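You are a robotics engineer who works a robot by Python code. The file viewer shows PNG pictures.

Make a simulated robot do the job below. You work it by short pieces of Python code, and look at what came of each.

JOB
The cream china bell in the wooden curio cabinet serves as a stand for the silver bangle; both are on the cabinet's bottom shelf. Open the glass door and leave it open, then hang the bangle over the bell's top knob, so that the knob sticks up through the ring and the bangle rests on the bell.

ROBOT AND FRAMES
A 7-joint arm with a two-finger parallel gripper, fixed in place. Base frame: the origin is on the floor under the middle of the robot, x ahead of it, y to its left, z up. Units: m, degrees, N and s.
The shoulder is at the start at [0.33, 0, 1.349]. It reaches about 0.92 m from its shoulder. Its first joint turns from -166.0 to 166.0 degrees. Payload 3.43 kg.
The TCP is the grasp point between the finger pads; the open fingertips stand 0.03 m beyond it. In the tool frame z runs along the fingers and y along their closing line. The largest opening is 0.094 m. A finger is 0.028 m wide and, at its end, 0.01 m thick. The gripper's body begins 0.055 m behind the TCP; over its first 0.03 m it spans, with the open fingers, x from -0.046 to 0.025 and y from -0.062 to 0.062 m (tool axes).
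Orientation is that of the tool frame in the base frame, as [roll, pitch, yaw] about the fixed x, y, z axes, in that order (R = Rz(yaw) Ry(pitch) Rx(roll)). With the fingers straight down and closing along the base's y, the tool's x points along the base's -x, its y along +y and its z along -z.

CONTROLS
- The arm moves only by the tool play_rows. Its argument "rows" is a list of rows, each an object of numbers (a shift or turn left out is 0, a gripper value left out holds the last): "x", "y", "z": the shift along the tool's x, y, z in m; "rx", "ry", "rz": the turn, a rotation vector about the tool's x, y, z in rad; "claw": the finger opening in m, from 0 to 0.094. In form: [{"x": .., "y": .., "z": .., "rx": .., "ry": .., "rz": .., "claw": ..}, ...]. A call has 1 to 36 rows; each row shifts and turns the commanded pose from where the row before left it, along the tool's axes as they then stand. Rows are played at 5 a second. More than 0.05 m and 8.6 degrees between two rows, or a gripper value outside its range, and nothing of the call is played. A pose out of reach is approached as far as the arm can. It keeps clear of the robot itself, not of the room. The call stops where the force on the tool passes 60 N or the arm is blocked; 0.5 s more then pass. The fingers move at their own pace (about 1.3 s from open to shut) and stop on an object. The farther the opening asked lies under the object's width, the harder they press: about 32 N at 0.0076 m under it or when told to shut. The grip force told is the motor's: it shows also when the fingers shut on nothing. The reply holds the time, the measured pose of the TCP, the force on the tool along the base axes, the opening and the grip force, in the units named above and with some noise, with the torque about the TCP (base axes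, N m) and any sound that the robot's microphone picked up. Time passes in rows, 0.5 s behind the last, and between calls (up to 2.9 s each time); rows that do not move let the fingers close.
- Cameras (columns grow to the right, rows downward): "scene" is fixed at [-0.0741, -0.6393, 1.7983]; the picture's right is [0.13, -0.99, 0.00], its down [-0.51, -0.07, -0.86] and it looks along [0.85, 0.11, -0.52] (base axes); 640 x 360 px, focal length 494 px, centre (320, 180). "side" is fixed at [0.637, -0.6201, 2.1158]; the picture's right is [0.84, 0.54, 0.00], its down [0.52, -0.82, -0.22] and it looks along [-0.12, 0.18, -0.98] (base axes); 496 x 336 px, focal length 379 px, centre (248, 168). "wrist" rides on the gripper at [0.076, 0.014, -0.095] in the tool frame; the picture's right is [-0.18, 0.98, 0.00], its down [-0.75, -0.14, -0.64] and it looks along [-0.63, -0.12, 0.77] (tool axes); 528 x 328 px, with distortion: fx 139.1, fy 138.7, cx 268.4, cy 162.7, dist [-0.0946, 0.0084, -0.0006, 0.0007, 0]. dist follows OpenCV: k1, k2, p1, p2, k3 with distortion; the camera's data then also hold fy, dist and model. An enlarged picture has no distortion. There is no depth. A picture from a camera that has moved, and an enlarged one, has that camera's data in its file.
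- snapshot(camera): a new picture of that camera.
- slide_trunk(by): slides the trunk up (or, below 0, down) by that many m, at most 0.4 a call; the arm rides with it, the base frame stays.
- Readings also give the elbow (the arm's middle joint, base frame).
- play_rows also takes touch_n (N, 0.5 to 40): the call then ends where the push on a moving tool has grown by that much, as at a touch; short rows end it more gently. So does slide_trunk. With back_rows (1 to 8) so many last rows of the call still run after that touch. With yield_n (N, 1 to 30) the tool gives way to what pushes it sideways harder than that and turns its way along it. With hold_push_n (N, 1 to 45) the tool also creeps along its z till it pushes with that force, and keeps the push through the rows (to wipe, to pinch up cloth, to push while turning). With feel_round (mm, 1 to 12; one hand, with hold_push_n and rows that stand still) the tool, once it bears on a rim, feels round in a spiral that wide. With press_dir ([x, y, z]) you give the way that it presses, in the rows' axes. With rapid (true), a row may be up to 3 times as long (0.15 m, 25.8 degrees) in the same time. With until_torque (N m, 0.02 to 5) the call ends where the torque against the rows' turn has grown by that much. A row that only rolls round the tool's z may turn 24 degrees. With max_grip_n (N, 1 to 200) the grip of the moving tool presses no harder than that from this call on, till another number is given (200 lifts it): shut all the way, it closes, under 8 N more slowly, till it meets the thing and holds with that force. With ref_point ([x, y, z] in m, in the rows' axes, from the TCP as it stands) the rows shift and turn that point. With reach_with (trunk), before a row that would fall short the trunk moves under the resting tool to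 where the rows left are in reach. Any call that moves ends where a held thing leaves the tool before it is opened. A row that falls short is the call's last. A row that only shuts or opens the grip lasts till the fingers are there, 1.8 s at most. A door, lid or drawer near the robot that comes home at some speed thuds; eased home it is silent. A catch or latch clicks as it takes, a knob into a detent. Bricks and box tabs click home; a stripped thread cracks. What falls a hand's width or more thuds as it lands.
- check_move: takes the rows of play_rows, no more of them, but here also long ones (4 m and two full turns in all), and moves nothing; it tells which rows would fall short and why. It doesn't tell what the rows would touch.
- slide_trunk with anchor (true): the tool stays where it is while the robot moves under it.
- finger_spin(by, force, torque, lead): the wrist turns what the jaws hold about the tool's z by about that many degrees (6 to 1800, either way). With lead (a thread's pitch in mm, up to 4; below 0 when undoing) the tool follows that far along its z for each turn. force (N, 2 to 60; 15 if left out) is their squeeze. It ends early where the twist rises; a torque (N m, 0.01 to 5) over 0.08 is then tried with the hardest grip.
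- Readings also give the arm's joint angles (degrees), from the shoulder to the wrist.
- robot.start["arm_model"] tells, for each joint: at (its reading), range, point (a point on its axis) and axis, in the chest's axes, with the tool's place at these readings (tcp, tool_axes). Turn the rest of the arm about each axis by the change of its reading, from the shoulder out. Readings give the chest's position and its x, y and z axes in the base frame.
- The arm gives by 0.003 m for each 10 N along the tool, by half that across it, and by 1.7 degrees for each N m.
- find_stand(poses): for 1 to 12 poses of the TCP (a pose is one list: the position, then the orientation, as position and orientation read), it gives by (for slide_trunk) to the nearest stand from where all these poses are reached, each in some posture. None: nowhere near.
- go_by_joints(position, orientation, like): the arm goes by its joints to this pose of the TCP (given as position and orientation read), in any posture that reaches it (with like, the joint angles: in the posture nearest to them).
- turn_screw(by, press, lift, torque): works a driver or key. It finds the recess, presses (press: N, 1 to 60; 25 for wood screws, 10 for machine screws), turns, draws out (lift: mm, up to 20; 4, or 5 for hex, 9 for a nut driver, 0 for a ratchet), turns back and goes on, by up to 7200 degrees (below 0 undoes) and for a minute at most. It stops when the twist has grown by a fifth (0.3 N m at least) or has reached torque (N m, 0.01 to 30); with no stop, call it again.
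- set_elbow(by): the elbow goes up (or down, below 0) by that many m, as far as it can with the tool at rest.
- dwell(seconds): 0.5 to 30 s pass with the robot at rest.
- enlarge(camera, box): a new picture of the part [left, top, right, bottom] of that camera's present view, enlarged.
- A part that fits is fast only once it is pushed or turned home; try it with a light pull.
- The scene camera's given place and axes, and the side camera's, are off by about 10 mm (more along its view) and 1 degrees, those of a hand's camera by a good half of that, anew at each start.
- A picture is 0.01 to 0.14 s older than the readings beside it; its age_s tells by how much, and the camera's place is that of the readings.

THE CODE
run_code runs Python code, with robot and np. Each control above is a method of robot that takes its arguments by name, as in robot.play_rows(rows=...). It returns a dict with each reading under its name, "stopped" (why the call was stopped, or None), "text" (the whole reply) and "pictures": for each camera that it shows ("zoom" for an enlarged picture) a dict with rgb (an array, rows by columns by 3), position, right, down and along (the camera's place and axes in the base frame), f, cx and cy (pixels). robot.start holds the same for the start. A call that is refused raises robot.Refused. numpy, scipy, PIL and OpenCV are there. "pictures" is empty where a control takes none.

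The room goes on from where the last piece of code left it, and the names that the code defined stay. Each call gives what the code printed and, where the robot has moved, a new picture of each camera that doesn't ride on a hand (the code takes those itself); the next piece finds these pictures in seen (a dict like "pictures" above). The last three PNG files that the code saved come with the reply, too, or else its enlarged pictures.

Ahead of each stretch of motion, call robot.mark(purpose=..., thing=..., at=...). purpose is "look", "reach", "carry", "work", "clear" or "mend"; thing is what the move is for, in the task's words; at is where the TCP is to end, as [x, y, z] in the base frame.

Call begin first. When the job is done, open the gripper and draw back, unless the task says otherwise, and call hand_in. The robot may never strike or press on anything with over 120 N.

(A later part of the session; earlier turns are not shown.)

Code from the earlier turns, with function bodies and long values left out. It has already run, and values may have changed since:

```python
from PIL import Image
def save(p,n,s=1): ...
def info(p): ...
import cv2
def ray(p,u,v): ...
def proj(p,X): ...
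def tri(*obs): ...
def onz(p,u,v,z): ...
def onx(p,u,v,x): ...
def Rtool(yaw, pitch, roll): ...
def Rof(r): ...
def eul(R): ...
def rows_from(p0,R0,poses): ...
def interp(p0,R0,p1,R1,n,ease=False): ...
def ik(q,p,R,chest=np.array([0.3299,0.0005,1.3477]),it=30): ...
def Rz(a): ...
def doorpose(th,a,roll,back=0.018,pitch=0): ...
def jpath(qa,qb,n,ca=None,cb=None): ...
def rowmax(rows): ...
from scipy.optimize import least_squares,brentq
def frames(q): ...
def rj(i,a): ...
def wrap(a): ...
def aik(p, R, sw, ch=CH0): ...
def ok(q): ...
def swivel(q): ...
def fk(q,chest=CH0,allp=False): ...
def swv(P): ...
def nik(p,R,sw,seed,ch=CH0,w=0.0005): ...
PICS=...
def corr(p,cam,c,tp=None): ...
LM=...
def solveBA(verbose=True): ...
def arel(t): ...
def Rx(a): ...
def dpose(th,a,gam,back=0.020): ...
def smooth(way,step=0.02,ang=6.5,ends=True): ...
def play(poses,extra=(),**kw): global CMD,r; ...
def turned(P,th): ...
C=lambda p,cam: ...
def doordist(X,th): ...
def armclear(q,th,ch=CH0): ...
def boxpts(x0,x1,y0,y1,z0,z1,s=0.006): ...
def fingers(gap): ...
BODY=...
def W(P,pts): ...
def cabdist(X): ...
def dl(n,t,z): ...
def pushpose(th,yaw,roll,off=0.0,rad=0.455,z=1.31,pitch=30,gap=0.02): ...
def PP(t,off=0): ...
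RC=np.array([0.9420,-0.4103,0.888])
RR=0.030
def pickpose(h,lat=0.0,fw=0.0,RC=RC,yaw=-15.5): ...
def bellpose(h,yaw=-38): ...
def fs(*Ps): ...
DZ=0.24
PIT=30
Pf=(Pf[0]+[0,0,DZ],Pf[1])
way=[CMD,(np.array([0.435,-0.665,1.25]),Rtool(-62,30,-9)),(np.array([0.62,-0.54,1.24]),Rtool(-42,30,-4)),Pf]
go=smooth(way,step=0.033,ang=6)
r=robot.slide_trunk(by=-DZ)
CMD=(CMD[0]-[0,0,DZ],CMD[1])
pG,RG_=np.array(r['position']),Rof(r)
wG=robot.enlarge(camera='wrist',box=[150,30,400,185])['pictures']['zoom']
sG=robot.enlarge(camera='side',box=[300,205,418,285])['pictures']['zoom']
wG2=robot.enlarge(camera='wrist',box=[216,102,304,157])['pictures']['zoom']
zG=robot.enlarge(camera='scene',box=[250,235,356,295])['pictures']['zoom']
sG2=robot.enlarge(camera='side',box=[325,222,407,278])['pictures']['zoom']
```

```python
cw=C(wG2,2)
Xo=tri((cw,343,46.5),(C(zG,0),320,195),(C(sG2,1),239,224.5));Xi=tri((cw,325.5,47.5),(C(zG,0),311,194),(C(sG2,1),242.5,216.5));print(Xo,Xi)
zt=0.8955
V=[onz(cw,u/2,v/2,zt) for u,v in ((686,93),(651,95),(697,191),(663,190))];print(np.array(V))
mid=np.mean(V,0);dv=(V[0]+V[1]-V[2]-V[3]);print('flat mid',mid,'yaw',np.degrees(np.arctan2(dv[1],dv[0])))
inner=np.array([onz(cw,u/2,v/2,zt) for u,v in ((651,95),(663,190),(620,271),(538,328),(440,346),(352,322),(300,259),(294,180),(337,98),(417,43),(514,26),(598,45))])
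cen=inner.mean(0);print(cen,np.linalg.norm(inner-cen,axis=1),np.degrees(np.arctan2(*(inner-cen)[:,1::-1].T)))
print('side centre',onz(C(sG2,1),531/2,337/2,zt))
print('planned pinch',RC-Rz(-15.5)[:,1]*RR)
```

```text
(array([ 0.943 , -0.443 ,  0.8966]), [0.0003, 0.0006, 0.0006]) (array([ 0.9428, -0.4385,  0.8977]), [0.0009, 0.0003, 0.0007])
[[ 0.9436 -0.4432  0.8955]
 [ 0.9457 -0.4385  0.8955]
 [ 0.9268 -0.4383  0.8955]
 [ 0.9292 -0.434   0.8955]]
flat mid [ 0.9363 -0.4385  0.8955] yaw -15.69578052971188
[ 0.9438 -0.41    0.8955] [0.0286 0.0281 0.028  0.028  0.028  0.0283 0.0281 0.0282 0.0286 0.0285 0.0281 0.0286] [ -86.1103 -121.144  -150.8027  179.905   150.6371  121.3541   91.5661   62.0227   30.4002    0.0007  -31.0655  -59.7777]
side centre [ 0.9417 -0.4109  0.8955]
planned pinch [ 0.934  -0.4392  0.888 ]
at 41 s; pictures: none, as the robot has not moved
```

```python
ZS=0.890;RC=np.array([0.9432,-0.4103,ZS]);RR=0.0296
VASE=np.array([0.9415,-0.5016])
def revdist(X,c,prof):
    zz=np.linspace(prof[0][0],prof[-1][0],60);rr=np.interp(zz,*np.array(prof).T)
    rho=np.linalg.norm(X[:,:2]-c,axis=1)
    return float(np.hypot(np.maximum(rho[:,None]-rr,0),X[:,2:3]-zz).min())
VP=[(0.890,0.024),(0.915,0.035),(0.955,0.020),(0.991,0.0125)]
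pk=lambda h,**k:pickpose(h,RC=RC,**k)
way=[CMD,pk(0.048,fw=-0.035,lat=0.003),pk(0.033,fw=-0.008,lat=0.002),pk(0.014,lat=0.001)]
ps=smooth(way,step=0.013)
print([round(revdist(W(P,np.r_[fingers(.0166),BODY]),VASE,VP),4) for P in ps+[pk(0,lat=0.001)]])
play(ps);print(CMD[0])
pH,RH=np.array(r['position']),Rof(r)
wH=robot.enlarge(camera='wrist',box=[210,110,340,190])['pictures']['zoom'];save(wH,'wH.png',2)
sH=robot.enlarge(camera='side',box=[325,222,407,278])['pictures']['zoom'];save(sH,'sH.png',2)
zH=robot.enlarge(camera='scene',box=[250,235,356,295])['pictures']['zoom'];save(zH,'zH.png',1.5)
```

```text
[0.0865, 0.0785, 0.0694, 0.0595, 0.0493, 0.0393, 0.0298, 0.021, 0.0142, 0.01, 0.0075, 0.0062]
t: 43.8
position: [0.9211, -0.4332, 0.9318]
orientation: [-180.0, -59.8, -15.2]
wrist_force: [-0.9, -0.8, 0.5]
wrist_torque: [0.05, -0.05, 0.02]
finger_gap: 0.0166
finger_force: 0.1
joint angles: [4.4, 89.9, 93.0, 77.0, -32.1, -68.1, 99.8]
elbow: [0.695, -0.0648, 1.1051]
joints allow a turn about the tool's z of: [100.0, -360.0]
trunk travel left (down, up): [-0.303, 0.307]
chest position: [0.3297, 0.0006, 1.1081]
chest axes: [[1.0, 0.0, -0.0002], [0.0, 1.0, 0.0], [0.0002, 0.0, 1.0]]
stops so far: 1, the hardest at 61 N
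[ 0.9211 -0.4339  0.9311]
at 44 s; pictures: scene, side, wH.png, sH.png, zH.png
```

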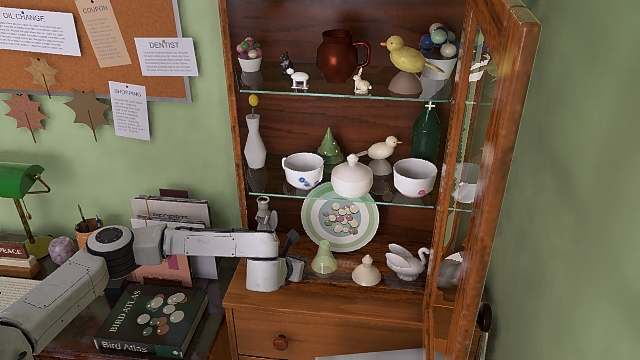

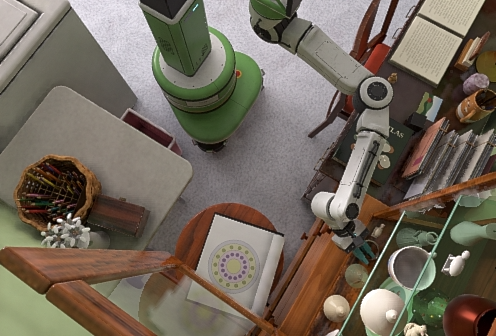

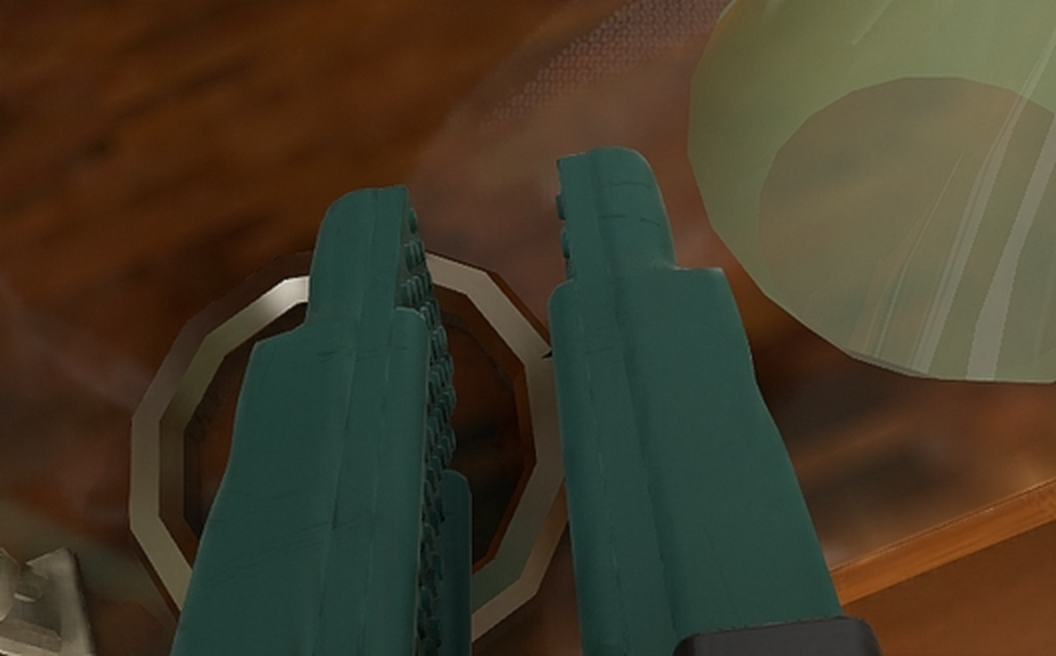

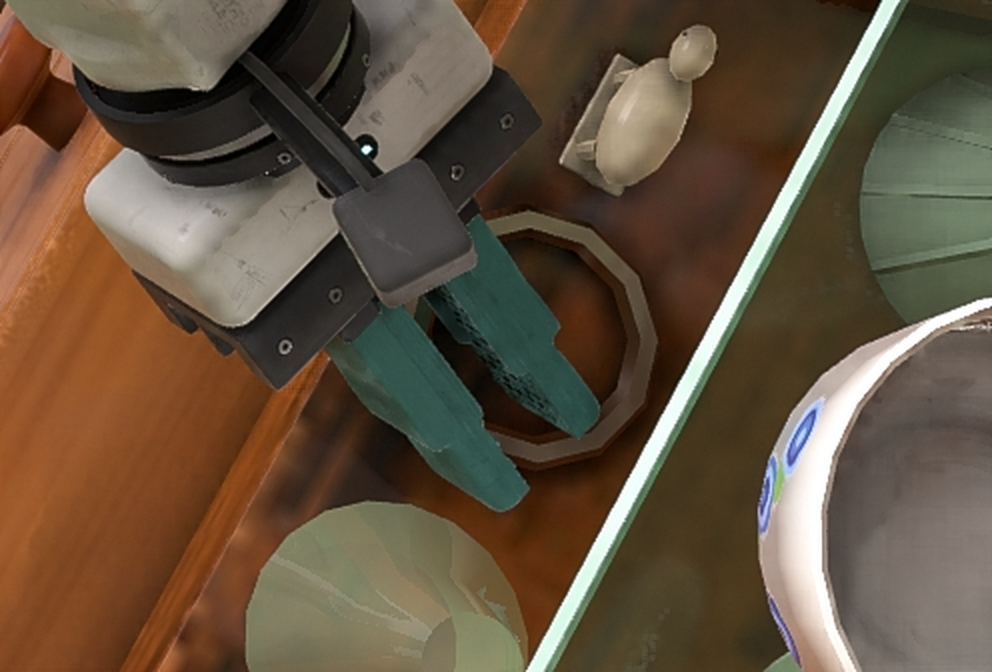

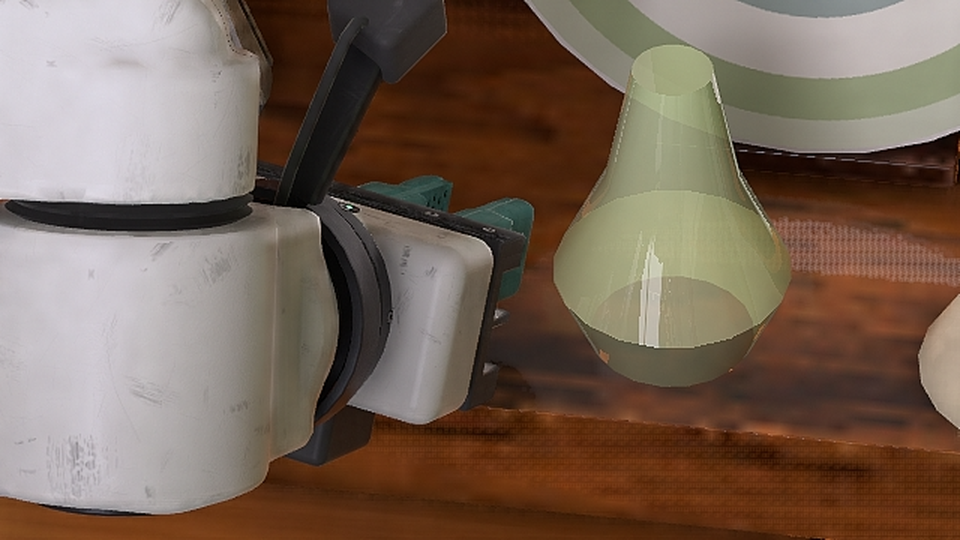

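```python
cw=C(wH,2)
def intool(p,u,v,P,axis,val):
    o,d=ray(p,u,v);o=(o-P[0])@P[1];d=d@P[1];return o+d*(val-o[axis])/d[axis]
print('tips',intool(cw,203,92,(pH,RH),0,0.0135),intool(cw,278,79,(pH,RH),0,0.0135),'outer',intool(cw,723/2,268/2,(pH,RH),0,0.0135))
for uv in ((523,358),(537,457),(160,429),(160,511)):
    X=onz(cw,uv[0]/2,uv[1]/2,0.8962);print(X,(X-pH)@RH)
for uv in ((689,130),(712,225),(760,290)):
    X=onz(cw,uv[0]/2,uv[1]/2,0.915);print('vase',X,(X-pH)@RH)
print('corner',pH+RH@[-0.014,0,0.03])
```

```text
tips [ 0.0135 -0.0107  0.0299] [0.0135 0.0073 0.0299] outer [0.0135 0.0214 0.0011]
[ 0.9432 -0.4376  0.8962] [-0.0195 -0.0015  0.0373]
[ 0.9287 -0.4339  0.8962] [-0.027  -0.0013  0.0244]
[ 0.955  -0.3847  0.8962] [-0.0207 -0.0557  0.0352]
[ 0.9429 -0.3814  0.8962] [-0.027  -0.0557  0.0243]
vase [ 0.9555 -0.4681  0.915 ] [0.0068 0.0246 0.0451]
vase [ 0.9416 -0.4648  0.915 ] [-0.0004  0.0251  0.0327]
vase [ 0.931  -0.4662  0.915 ] [-0.0053  0.0292  0.0242]
corner [ 0.9393 -0.4382  0.9046]
at 44 s; pictures: none, as the robot has not moved
```

```python
ps=[pk(h,lat=0.0) for h in (0.011,0.008,0.0055,0.004,0.003,0.002,0.001,0,-0.001,-0.002,-0.003,-0.004,-0.005)]
play(ps,touch_n=3)
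print('corner',CMD[0]+CMD[1]@[-0.014,0,0.03])
save(robot.enlarge(camera='wrist',box=[210,110,340,190])['pictures']['zoom'],'w.png',2)
```

```text
t: 46.4
position: [0.9205, -0.4339, 0.9185]
orientation: [-180.0, -59.8, -15.1]
wrist_force: [-1.3, -0.3, 0.8]
wrist_torque: [0.04, -0.05, 0.03]
finger_gap: 0.0166
finger_force: 0.0
joint angles: [4.8, 89.6, 94.5, 76.4, -31.5, -67.2, 98.3]
elbow: [0.6971, -0.0691, 1.101]
joints allow a turn about the tool's z of: [100.0, -360.0]
trunk travel left (down, up): [-0.304, 0.306]
chest position: [0.33, 0.0001, 1.1076]
chest axes: [[1.0, 0.0, -0.0002], [0.0, 1.0, 0.0], [0.0002, 0.0, 1.0]]
stops so far: 1, the hardest at 61 N
stopped in row 11: the force on the tool changed by as much as was asked; the commanded pose now lies on the row's line, as far along as the tool got
corner [ 0.9387 -0.4388  0.8913]
at 46 s; pictures: scene, side, w.png
```

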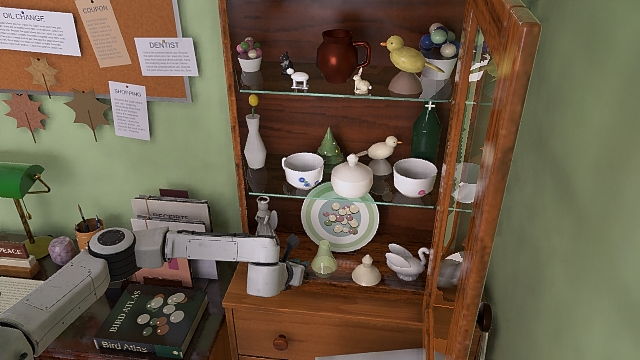

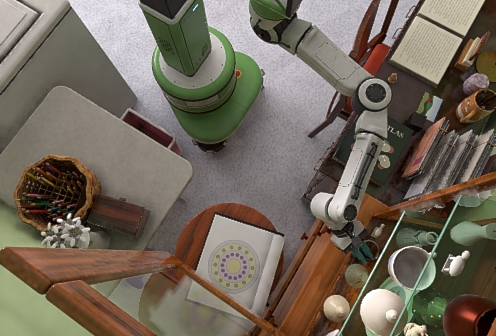

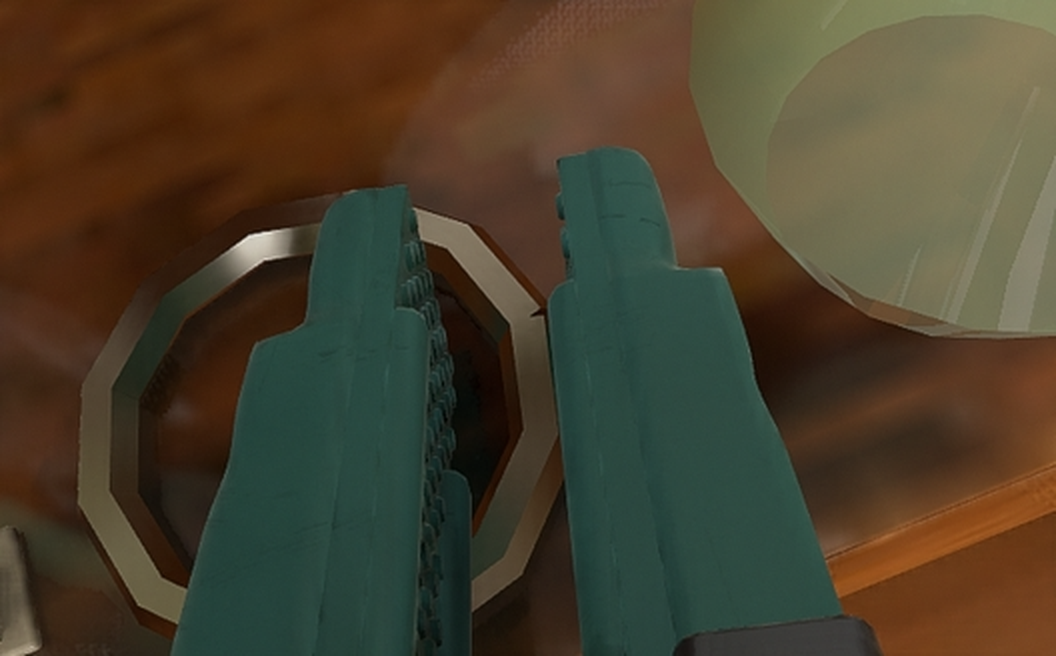

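```python
play([],extra=[{'claw':0.0},{},{}],max_grip_n=20)
wI=robot.enlarge(camera='wrist',box=[210,110,340,190])['pictures']['zoom'];save(wI,'w.png',2);pI,RI=np.array(r['position']),Rof(r)
```

```text
t: 48.0
position: [0.9203, -0.434, 0.918]
orientation: [-180.0, -60.0, -15.1]
wrist_force: [0.6, 0.0, 2.3]
mean force: [0.18, 0.11, 1.64]
wrist_torque: [-0.03, -0.05, -0.01]
finger_gap: 0.0071
finger_force: 23.9
joint angles: [4.8, 89.6, 94.6, 76.7, -31.3, -67.4, 98.1]
elbow: [0.697, -0.0686, 1.0995]
joints allow a turn about the tool's z of: [100.0, -360.0]
trunk travel left (down, up): [-0.304, 0.306]
chest position: [0.33, 0.0001, 1.1076]
chest axes: [[1.0, 0.0, -0.0002], [0.0, 1.0, 0.0], [0.0002, 0.0, 1.0]]
stops so far: 1, the hardest at 61 N
at 48 s; pictures: scene, side, w.png
```

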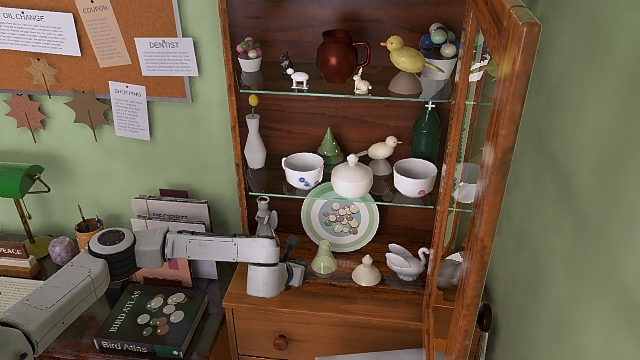

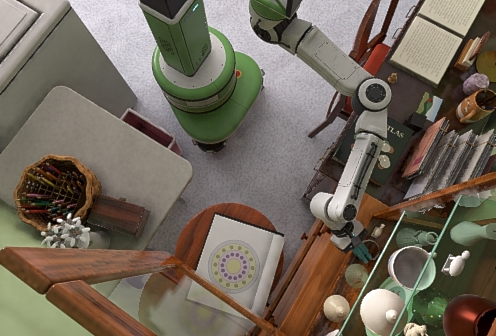

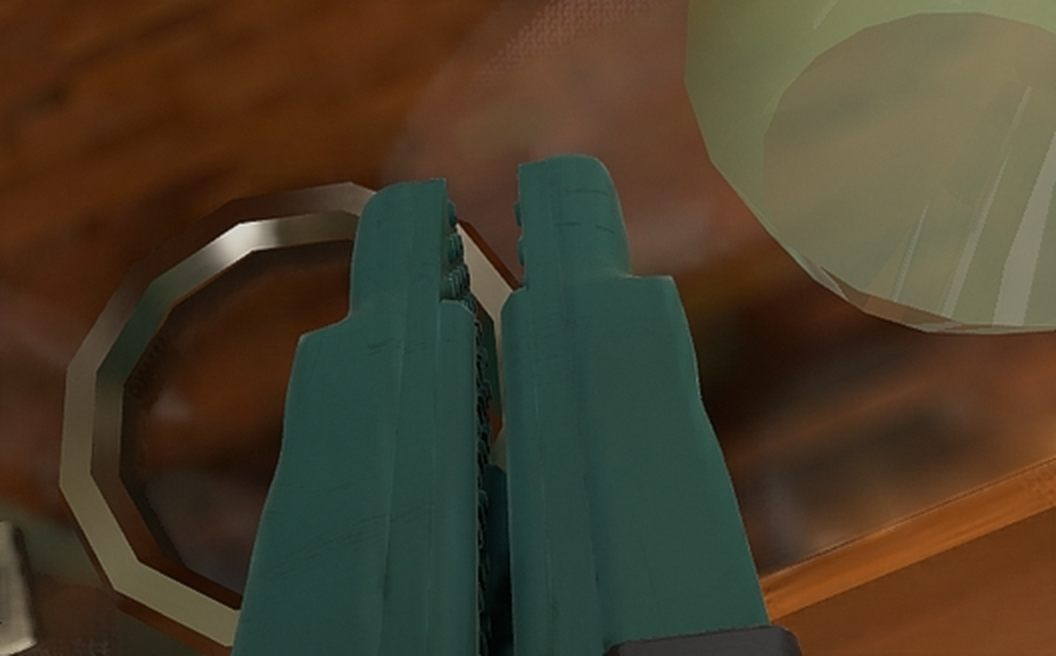

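```python
BELL=np.array([0.9415,-0.6165,ZS])
def ringpose(x,y,h,yaw): return pickpose(h,RC=np.array([x,y,ZS]),yaw=yaw)
way=[CMD,ringpose(0.942,-0.410,0.022,-15.5),ringpose(0.928,-0.409,0.05,-16),ringpose(0.89,-0.425,0.075,-20)]
ps=smooth(way,step=0.011)
way2=[way[-1],ringpose(0.866,-0.50,0.086,-30),ringpose(0.888,-0.578,0.087,-41),ringpose(0.938,-0.620,0.082,-44),ringpose(0.938,-0.620,0.03,-44)]
print(robot.check_move(rows=rows_from(*CMD,ps+way2[1:]))['text'])
robot.mark(purpose='carry',thing='silver bangle',at=way2[-1][0].tolist())
play(ps)
wJ=robot.enlarge(camera='wrist',box=[210,110,340,190])['pictures']['zoom'];save(wJ,'w.png',2);pJ,RJ=np.array(r['position']),Rof(r)
sJ=robot.enlarge(camera='side',box=[320,220,402,276])['pictures']['zoom'];save(sJ,'s.png',2)
```

```text
every row is in reach
t: 50.7
position: [0.8666, -0.4484, 0.9923]
orientation: [179.9, -59.9, -19.7]
wrist_force: [-0.5, -0.1, 0.4]
wrist_torque: [-0.02, 0.01, -0.01]
finger_gap: 0.0071
finger_force: 23.5
joint angles: [3.3, 95.6, 89.9, 86.8, -37.2, -73.2, 100.4]
elbow: [0.6961, -0.061, 1.1438]
joints allow a turn about the tool's z of: [90.0, -360.0]
trunk travel left (down, up): [-0.304, 0.306]
chest position: [0.3301, 0.0, 1.1076]
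chest axes: [[1.0, 0.0, -0.0002], [0.0, 1.0, 0.0001], [0.0002, -0.0001, 1.0]]
stops so far: 1, the hardest at 61 N
at 51 s; pictures: scene, side, w.png, s.png
```

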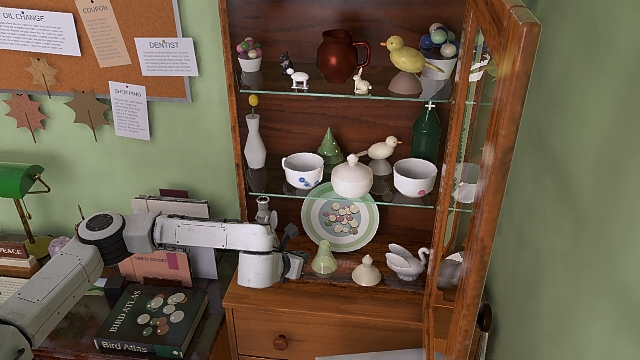

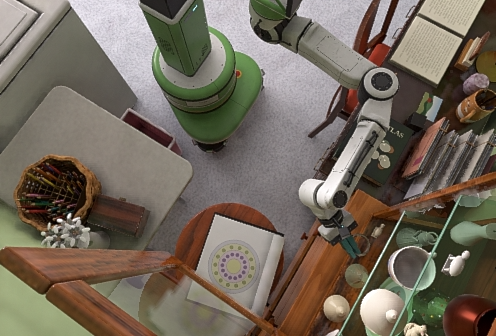

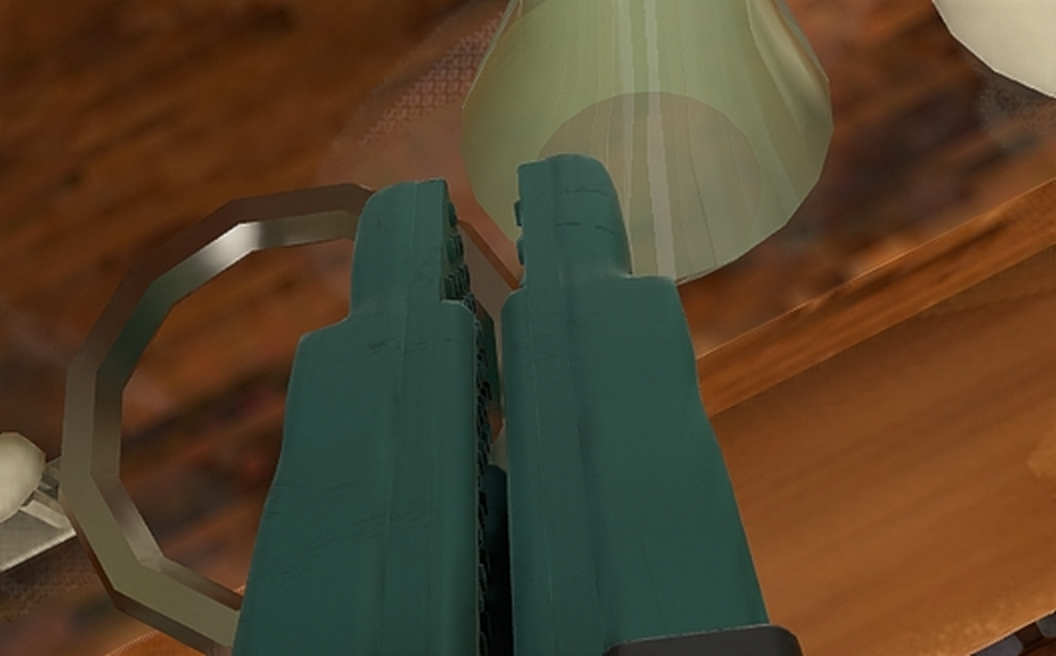

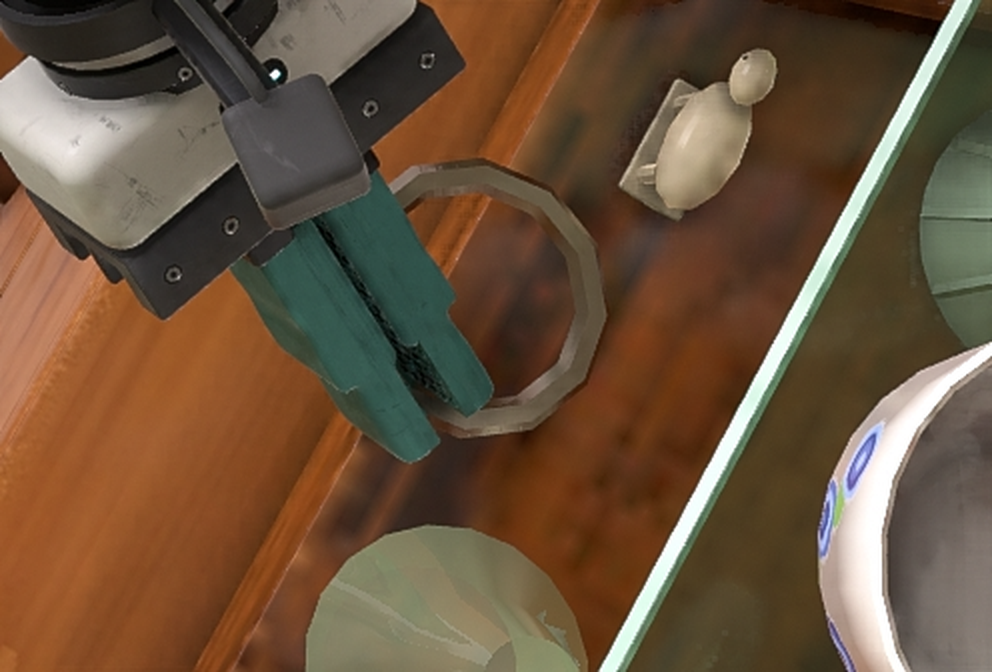

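```python
cw=C(wI,2)
pts=np.array([onz(cw,u/2,v/2,0.8975) for u,v in ((241,223),(152,283),(97,374),(91,471),(138,556))])
s=least_squares(lambda c:np.linalg.norm(pts[:,:2]-c,axis=1)-0.0283,[0.943,-0.409]);print(s.x,s.fun)
ringT=(np.r_[s.x,0.8943]-pI)@RI;print('ring centre in tool',ringT)
print('side check',onz(C(sJ,1),468/2,298/2,(pJ+RJ@ringT)[2]),pJ+RJ@ringT)
aa=np.linspace(0,2*np.pi,48)
RING=np.vstack([ringT+np.c_[rr*np.cos(aa),rr*np.sin(aa),np.full(48,dz)]@RI for rr in (0.0265,0.034) for dz in (-.0035,.0035)])
def rp(x,y,z,yaw):
    R=Rtool(yaw,PIT,0);return np.array([x,y,z])-R@ringT,R
YB=-44;tgt=BELL-0.007*Rz(YB)[:,1]
BP=[(0.889,0.040),(0.905,0.032),(0.912,0.026),(0.9215,0.014),(0.923,0.0105),(0.943,0.0138),(0.961,0.004)]
way=[CMD,rp(0.868,-0.50,0.979,-30),rp(0.888,-0.578,0.981,-41),rp(tgt[0],tgt[1],0.977,YB)]
ps=smooth(way,step=0.017)
for P in ps:
    X=W(P,np.r_[fingers(.007),BODY,RING]);print(round(revdist(X,VASE,VP),3),round(revdist(X,BELL[:2],BP),3),end=' | ')
    assert revdist(X,VASE,VP)>0.012
print(robot.check_move(rows=rows_from(*CMD,ps+[rp(tgt[0],tgt[1],0.92,YB)]))['text'])
```

```text
[ 0.9433 -0.4079] [-0.     -0.0001  0.0001  0.0001 -0.0002]
ring centre in tool [-0.0128 -0.0312  0.0252]
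side check [ 0.8904 -0.4258  0.9685] [ 0.8916 -0.4242  0.9685]
0.035 0.138 | 0.031 0.133 | 0.027 0.125 | 0.024 0.116 | 0.023 0.105 | 0.024 0.092 | 0.026 0.078 | 0.03 0.063 | 0.036 0.048 | 0.043 0.034 | 0.048 0.021 | 0.053 0.015 | 0.056 0.014 | 0.051 0.016 | 0.049 0.02 | every row is in reach
at 51 s; pictures: scene, side
```

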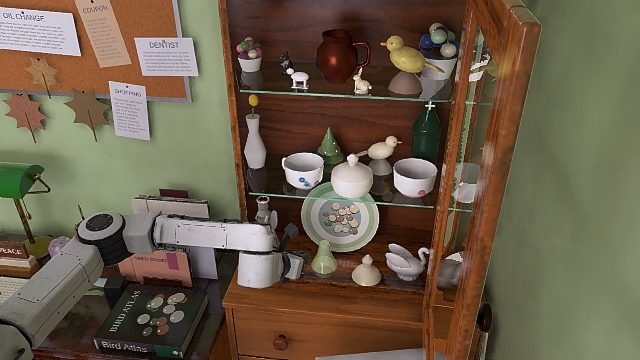

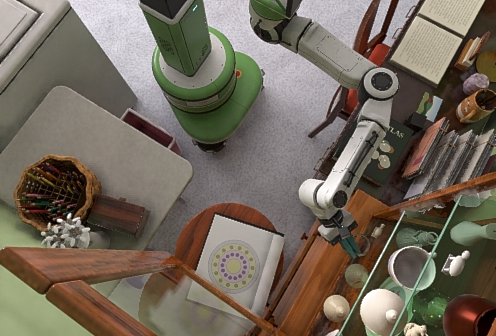

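```python
robot.mark(purpose='carry',thing='silver bangle',at=rp(tgt[0],tgt[1],0.923,YB)[0].tolist())
play(ps);print(CMD[0],eul(CMD[1]))
pK,RK=np.array(r['position']),Rof(r)
wK=robot.enlarge(camera='wrist',box=[190,105,330,192])['pictures']['zoom'];save(wK,'w.png',2)
sK=robot.enlarge(camera='side',box=[285,262,395,336])['pictures']['zoom'];save(sK,'s.png',2)
zK=robot.enlarge(camera='scene',box=[280,180,450,300])['pictures']['zoom'];save(zK,'z.png',2)
```

```text
t: 54.2
position: [0.9064, -0.6314, 1.0003]
orientation: [179.9, -60.0, -44.0]
wrist_force: [0.0, 0.1, -1.1]
wrist_torque: [0.01, 0.02, -0.03]
finger_gap: 0.007
finger_force: 23.8
joint angles: [28.0, 89.5, 81.4, 33.9, -57.6, -38.2, 151.0]
elbow: [0.6402, -0.207, 1.1127]
joints allow a turn about the tool's z of: [20.0, -360.0]
trunk travel left (down, up): [-0.304, 0.306]
chest position: [0.3298, 0.0001, 1.1081]
chest axes: [[1.0, 0.0, -0.0002], [0.0, 1.0, 0.0001], [0.0002, -0.0001, 1.0]]
stops so far: 1, the hardest at 61 N
[ 0.9039 -0.6333  1.0007] [180. -60. -44.]
at 54 s; pictures: scene, side, w.png, s.png, z.png
```

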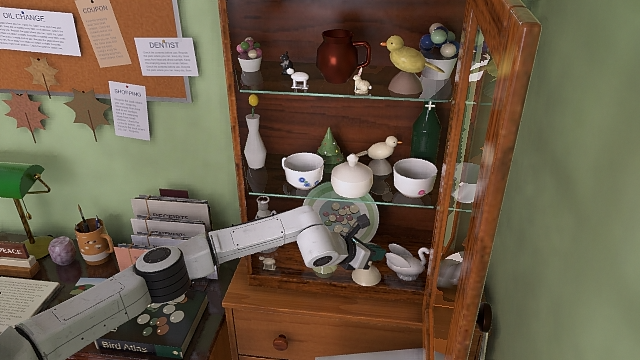

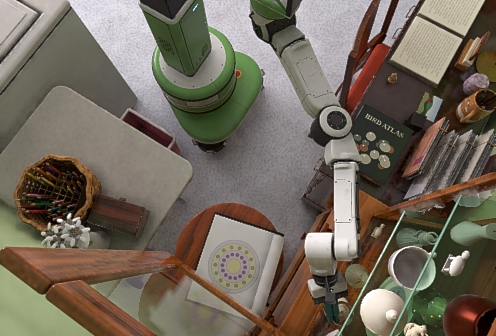

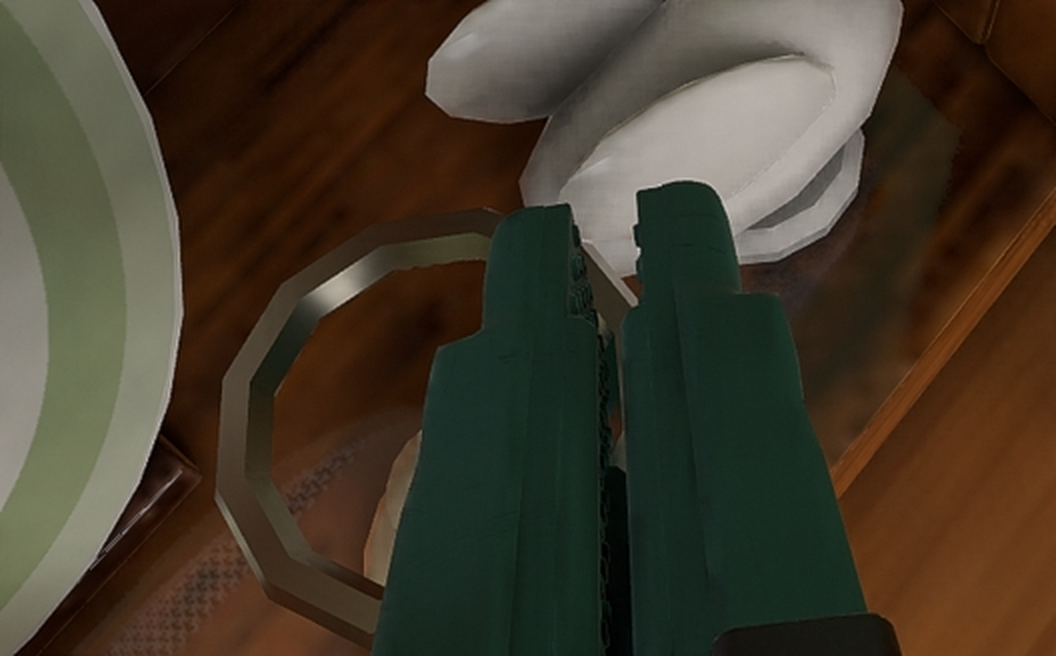

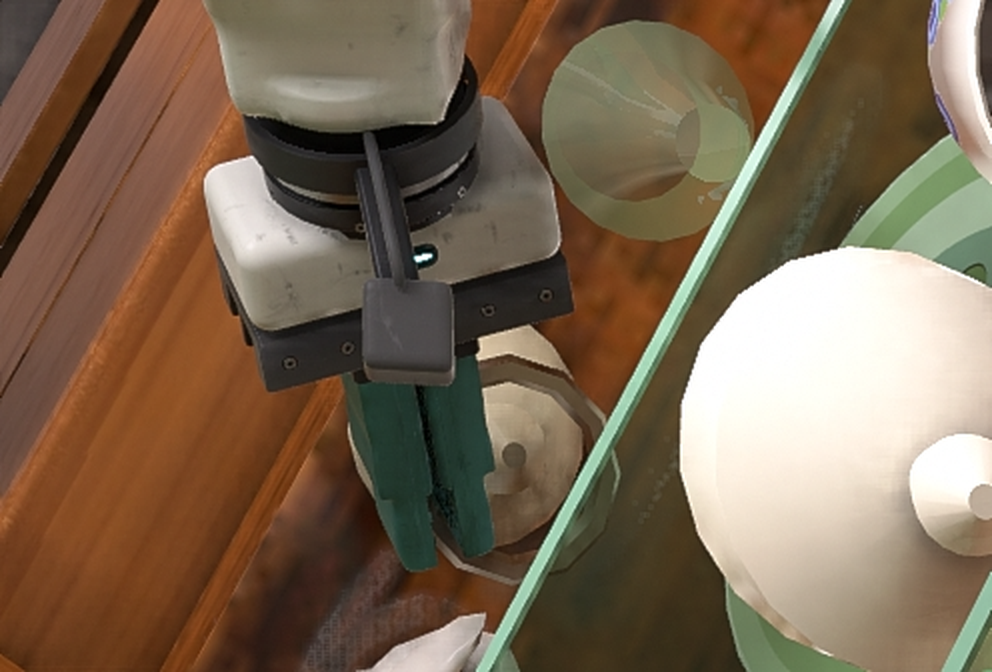

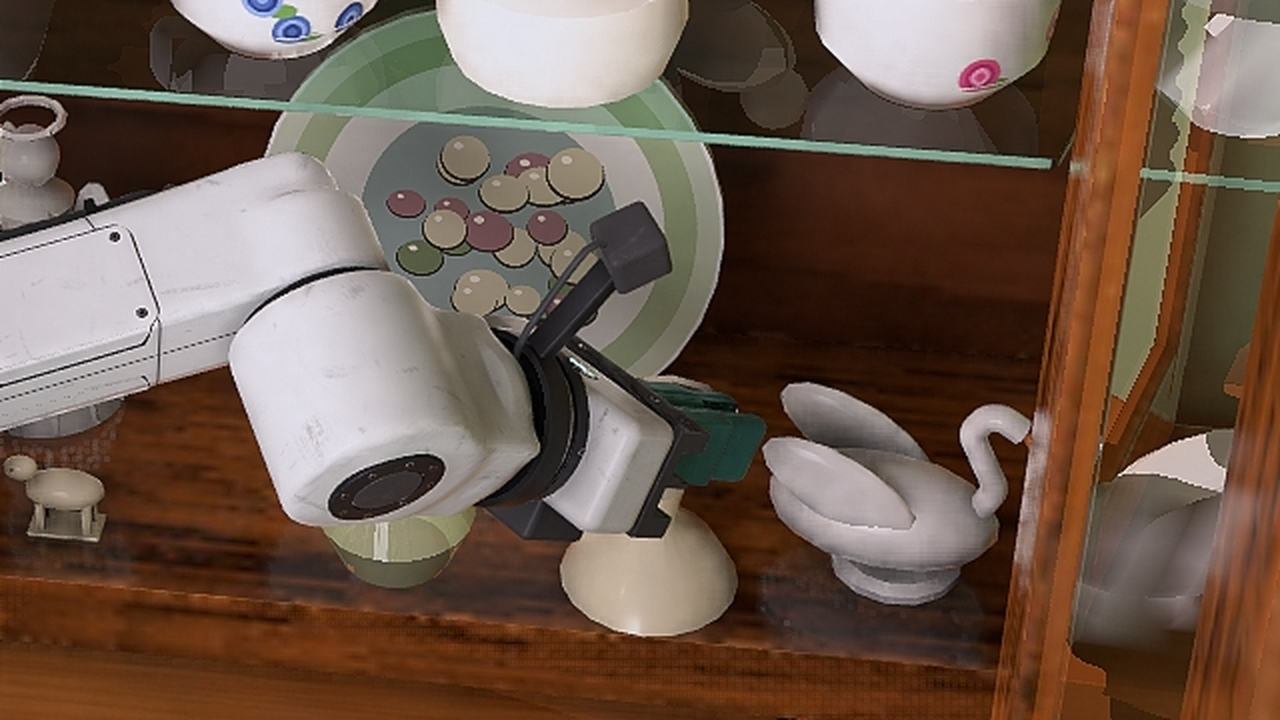

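```python
sK2=robot.enlarge(camera='side',box=[300,280,382,336])['pictures']['zoom'];c=C(sK2,1)
im=cv2.resize(np.ascontiguousarray(sK2['rgb']).astype(np.uint8),None,fx=2,fy=2,interpolation=cv2.INTER_CUBIC)
def dots(im,c,X,col):
    for u in 2*proj(c,np.atleast_2d(X)): cv2.circle(im,(int(round(u[0])),int(round(u[1]))),2,col,-1)
PK=(pK,RK)
dots(im,c,W(PK,ringT+np.c_[0.0305*np.cos(aa),0.0305*np.sin(aa),np.full(48,0.003)]@RI),(255,0,0))
dots(im,c,W(PK,np.array([[.0135,-.0063,.03],[.0135,.0029,.03],[.025,-.062,-.055],[.025,.062,-.055]])),(255,255,0))
dots(im,c,[np.r_[BELL[:2],0.9607],np.r_[VASE,0.9905]],(0,0,255))
Image.fromarray(im).save('s.png')
for dl_ in (0,-0.002,-0.003):
  for z in (0.955,0.943,0.932,0.923):
    P=(pK+[0,0,z-0.977]+dl_*Rz(YB)[:,1],RK)
    print(dl_,z,'finger',round(revdist(W(P,fingers(.007)+[0,-.0017,0]),BELL[:2],BP),4),'open',round(revdist(W(P,fingers(.015)+[0,-.0017,0]),BELL[:2],BP),4),'ring',round(revdist(W(P,RING),BELL[:2],BP),4),'vase',round(revdist(W(P,BODY),VASE,VP),4))
```

```text
0 0.955 finger 0.0088 open 0.0054 ring 0.0115 vase 0.0408
0 0.943 finger 0.0053 open 0.0013 ring 0.0093 vase 0.0384
0 0.932 finger 0.0053 open 0.0013 ring 0.0099 vase 0.0354
0 0.923 finger 0.0016 open 0.0 ring 0.0035 vase 0.0322
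-0.002 0.955 finger 0.0105 open 0.0071 ring 0.0098 vase 0.0428
-0.002 0.943 finger 0.0072 open 0.0033 ring 0.0073 vase 0.0403
-0.002 0.932 finger 0.0073 open 0.0033 ring 0.008 vase 0.0373
-0.002 0.923 finger 0.0027 open 0.0009 ring 0.0022 vase 0.0341
-0.003 0.955 finger 0.0114 open 0.008 ring 0.0089 vase 0.0438
-0.003 0.943 finger 0.0082 open 0.0043 ring 0.0063 vase 0.0413
-0.003 0.932 finger 0.0083 open 0.0043 ring 0.007 vase 0.0382
-0.003 0.923 finger 0.0034 open 0.0009 ring 0.0017 vase 0.035
at 54 s; pictures: s.png
```

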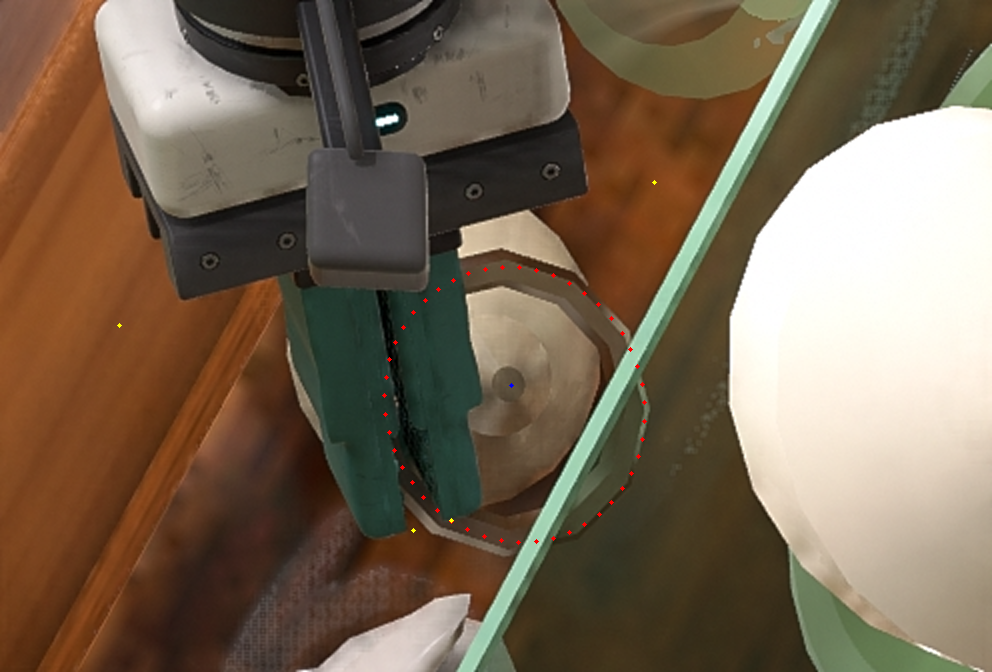

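```python
end=(CMD[0]+[0,0,0.9255-0.977]-0.0007*Rz(YB)[:,1],CMD[1])
play(interp(*CMD,*end,13,True),touch_n=3);print(CMD[0])
pL,RL=np.array(r['position']),Rof(r);print('ring',pL+RL@ringT)
save(robot.enlarge(camera='wrist',box=[190,105,330,192])['pictures']['zoom'],'w.png',1.5)
save(robot.enlarge(camera='side',box=[300,280,382,336])['pictures']['zoom'],'s.png',2)
save(robot.enlarge(camera='scene',box=[320,235,426,295])['pictures']['zoom'],'z.png',1.5)
```

```text
t: 57.2
position: [0.9046, -0.6334, 0.9481]
orientation: [-179.9, -60.0, -44.1]
wrist_force: [0.3, -1.0, -1.3]
wrist_torque: [0.01, 0.01, 0.01]
finger_gap: 0.0071
finger_force: 23.4
joint angles: [28.6, 85.4, 82.2, 33.3, -53.7, -34.5, 148.2]
elbow: [0.6364, -0.2107, 1.0858]
joints allow a turn about the tool's z of: [20.0, -360.0]
trunk travel left (down, up): [-0.304, 0.306]
chest position: [0.3299, 0.0001, 1.1081]
chest axes: [[1.0, 0.0, -0.0002], [0.0, 1.0, 0.0001], [0.0002, -0.0001, 1.0]]
stops so far: 1, the hardest at 61 N
[ 0.9034 -0.6338  0.9492]
ring [ 0.9374 -0.6216  0.9244]
at 57 s; pictures: scene, side, w.png, s.png, z.png
```

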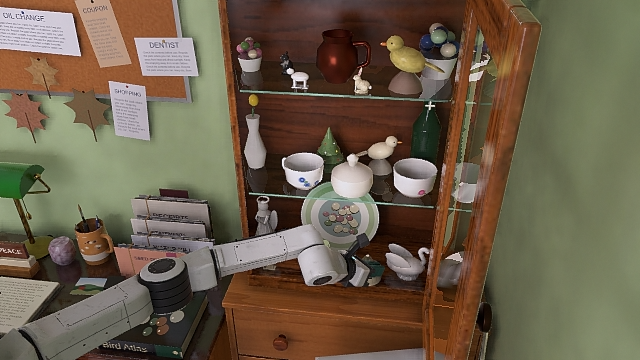

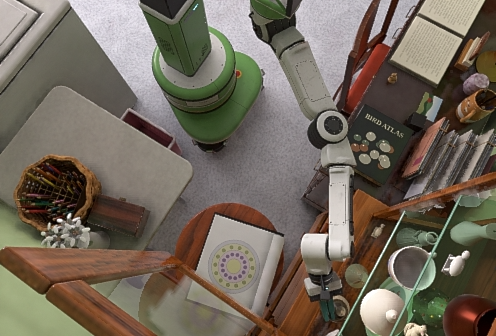

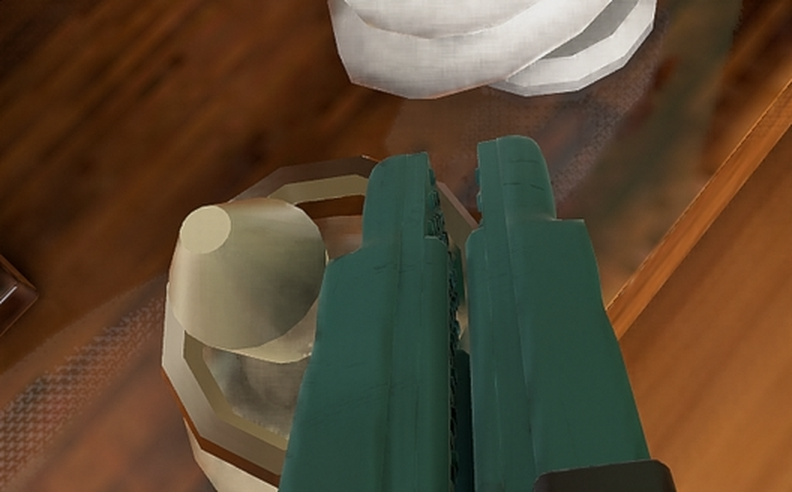

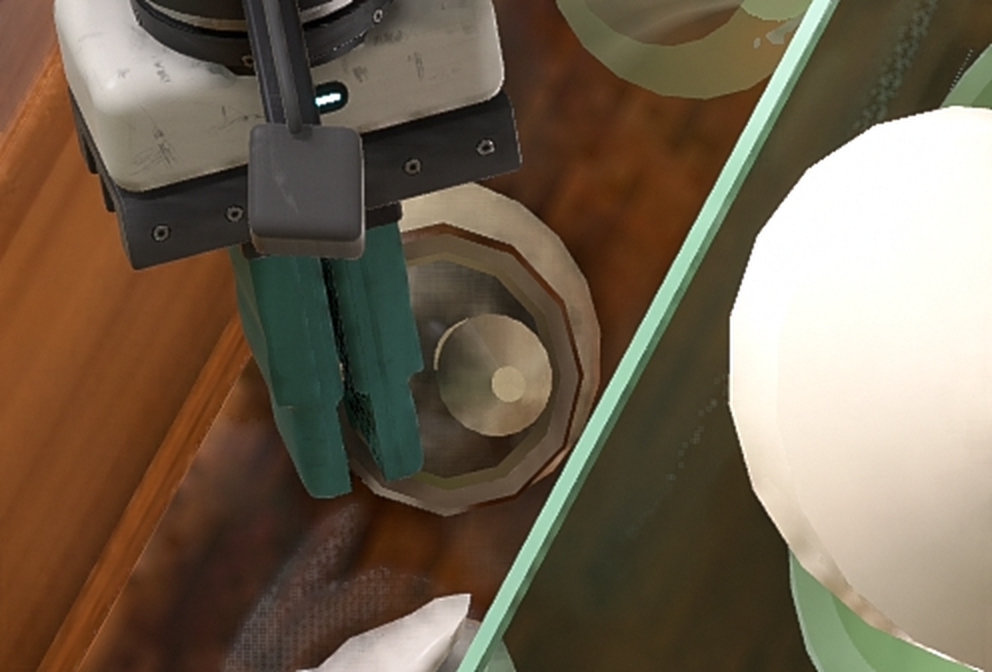

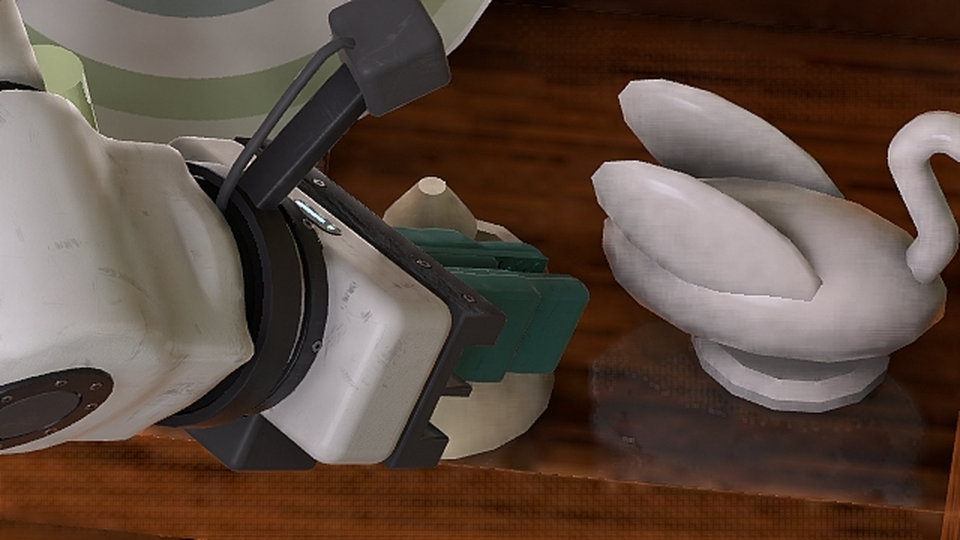

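```python
fw=Rz(YB)[:,0]
out=(CMD[0]-0.14*fw+[-0.02,-0.01,0.07],CMD[1])
robot.mark(purpose='clear',thing='silver bangle',at=out[0].tolist())
play([],extra=[{'claw':0.014},{}])
save(robot.enlarge(camera='wrist',box=[190,105,330,192])['pictures']['zoom'],'w.png',1.5)
save(robot.enlarge(camera='side',box=[300,280,382,336])['pictures']['zoom'],'s.png',2)
save(robot.enlarge(camera='scene',box=[320,235,426,295])['pictures']['zoom'],'z.png',1.5)
```

```text
t: 57.9
position: [0.9048, -0.6335, 0.9486]
orientation: [180.0, -60.0, -44.1]
wrist_force: [-0.8, -0.3, -0.7]
mean force: [0.04, -0.22, -0.03]
wrist_torque: [-0.01, 0.01, 0.04]
finger_gap: 0.0142
finger_force: 0.0
joint angles: [28.7, 85.4, 82.2, 33.1, -53.8, -34.5, 148.4]
elbow: [0.6364, -0.2107, 1.0858]
joints allow a turn about the tool's z of: [20.0, -360.0]
trunk travel left (down, up): [-0.304, 0.306]
chest position: [0.3298, 0.0001, 1.1081]
chest axes: [[1.0, 0.0, -0.0002], [0.0, 1.0, 0.0001], [0.0002, -0.0001, 1.0]]
stops so far: 1, the hardest at 61 N
at 58 s; pictures: scene, side, w.png, s.png, z.png
```

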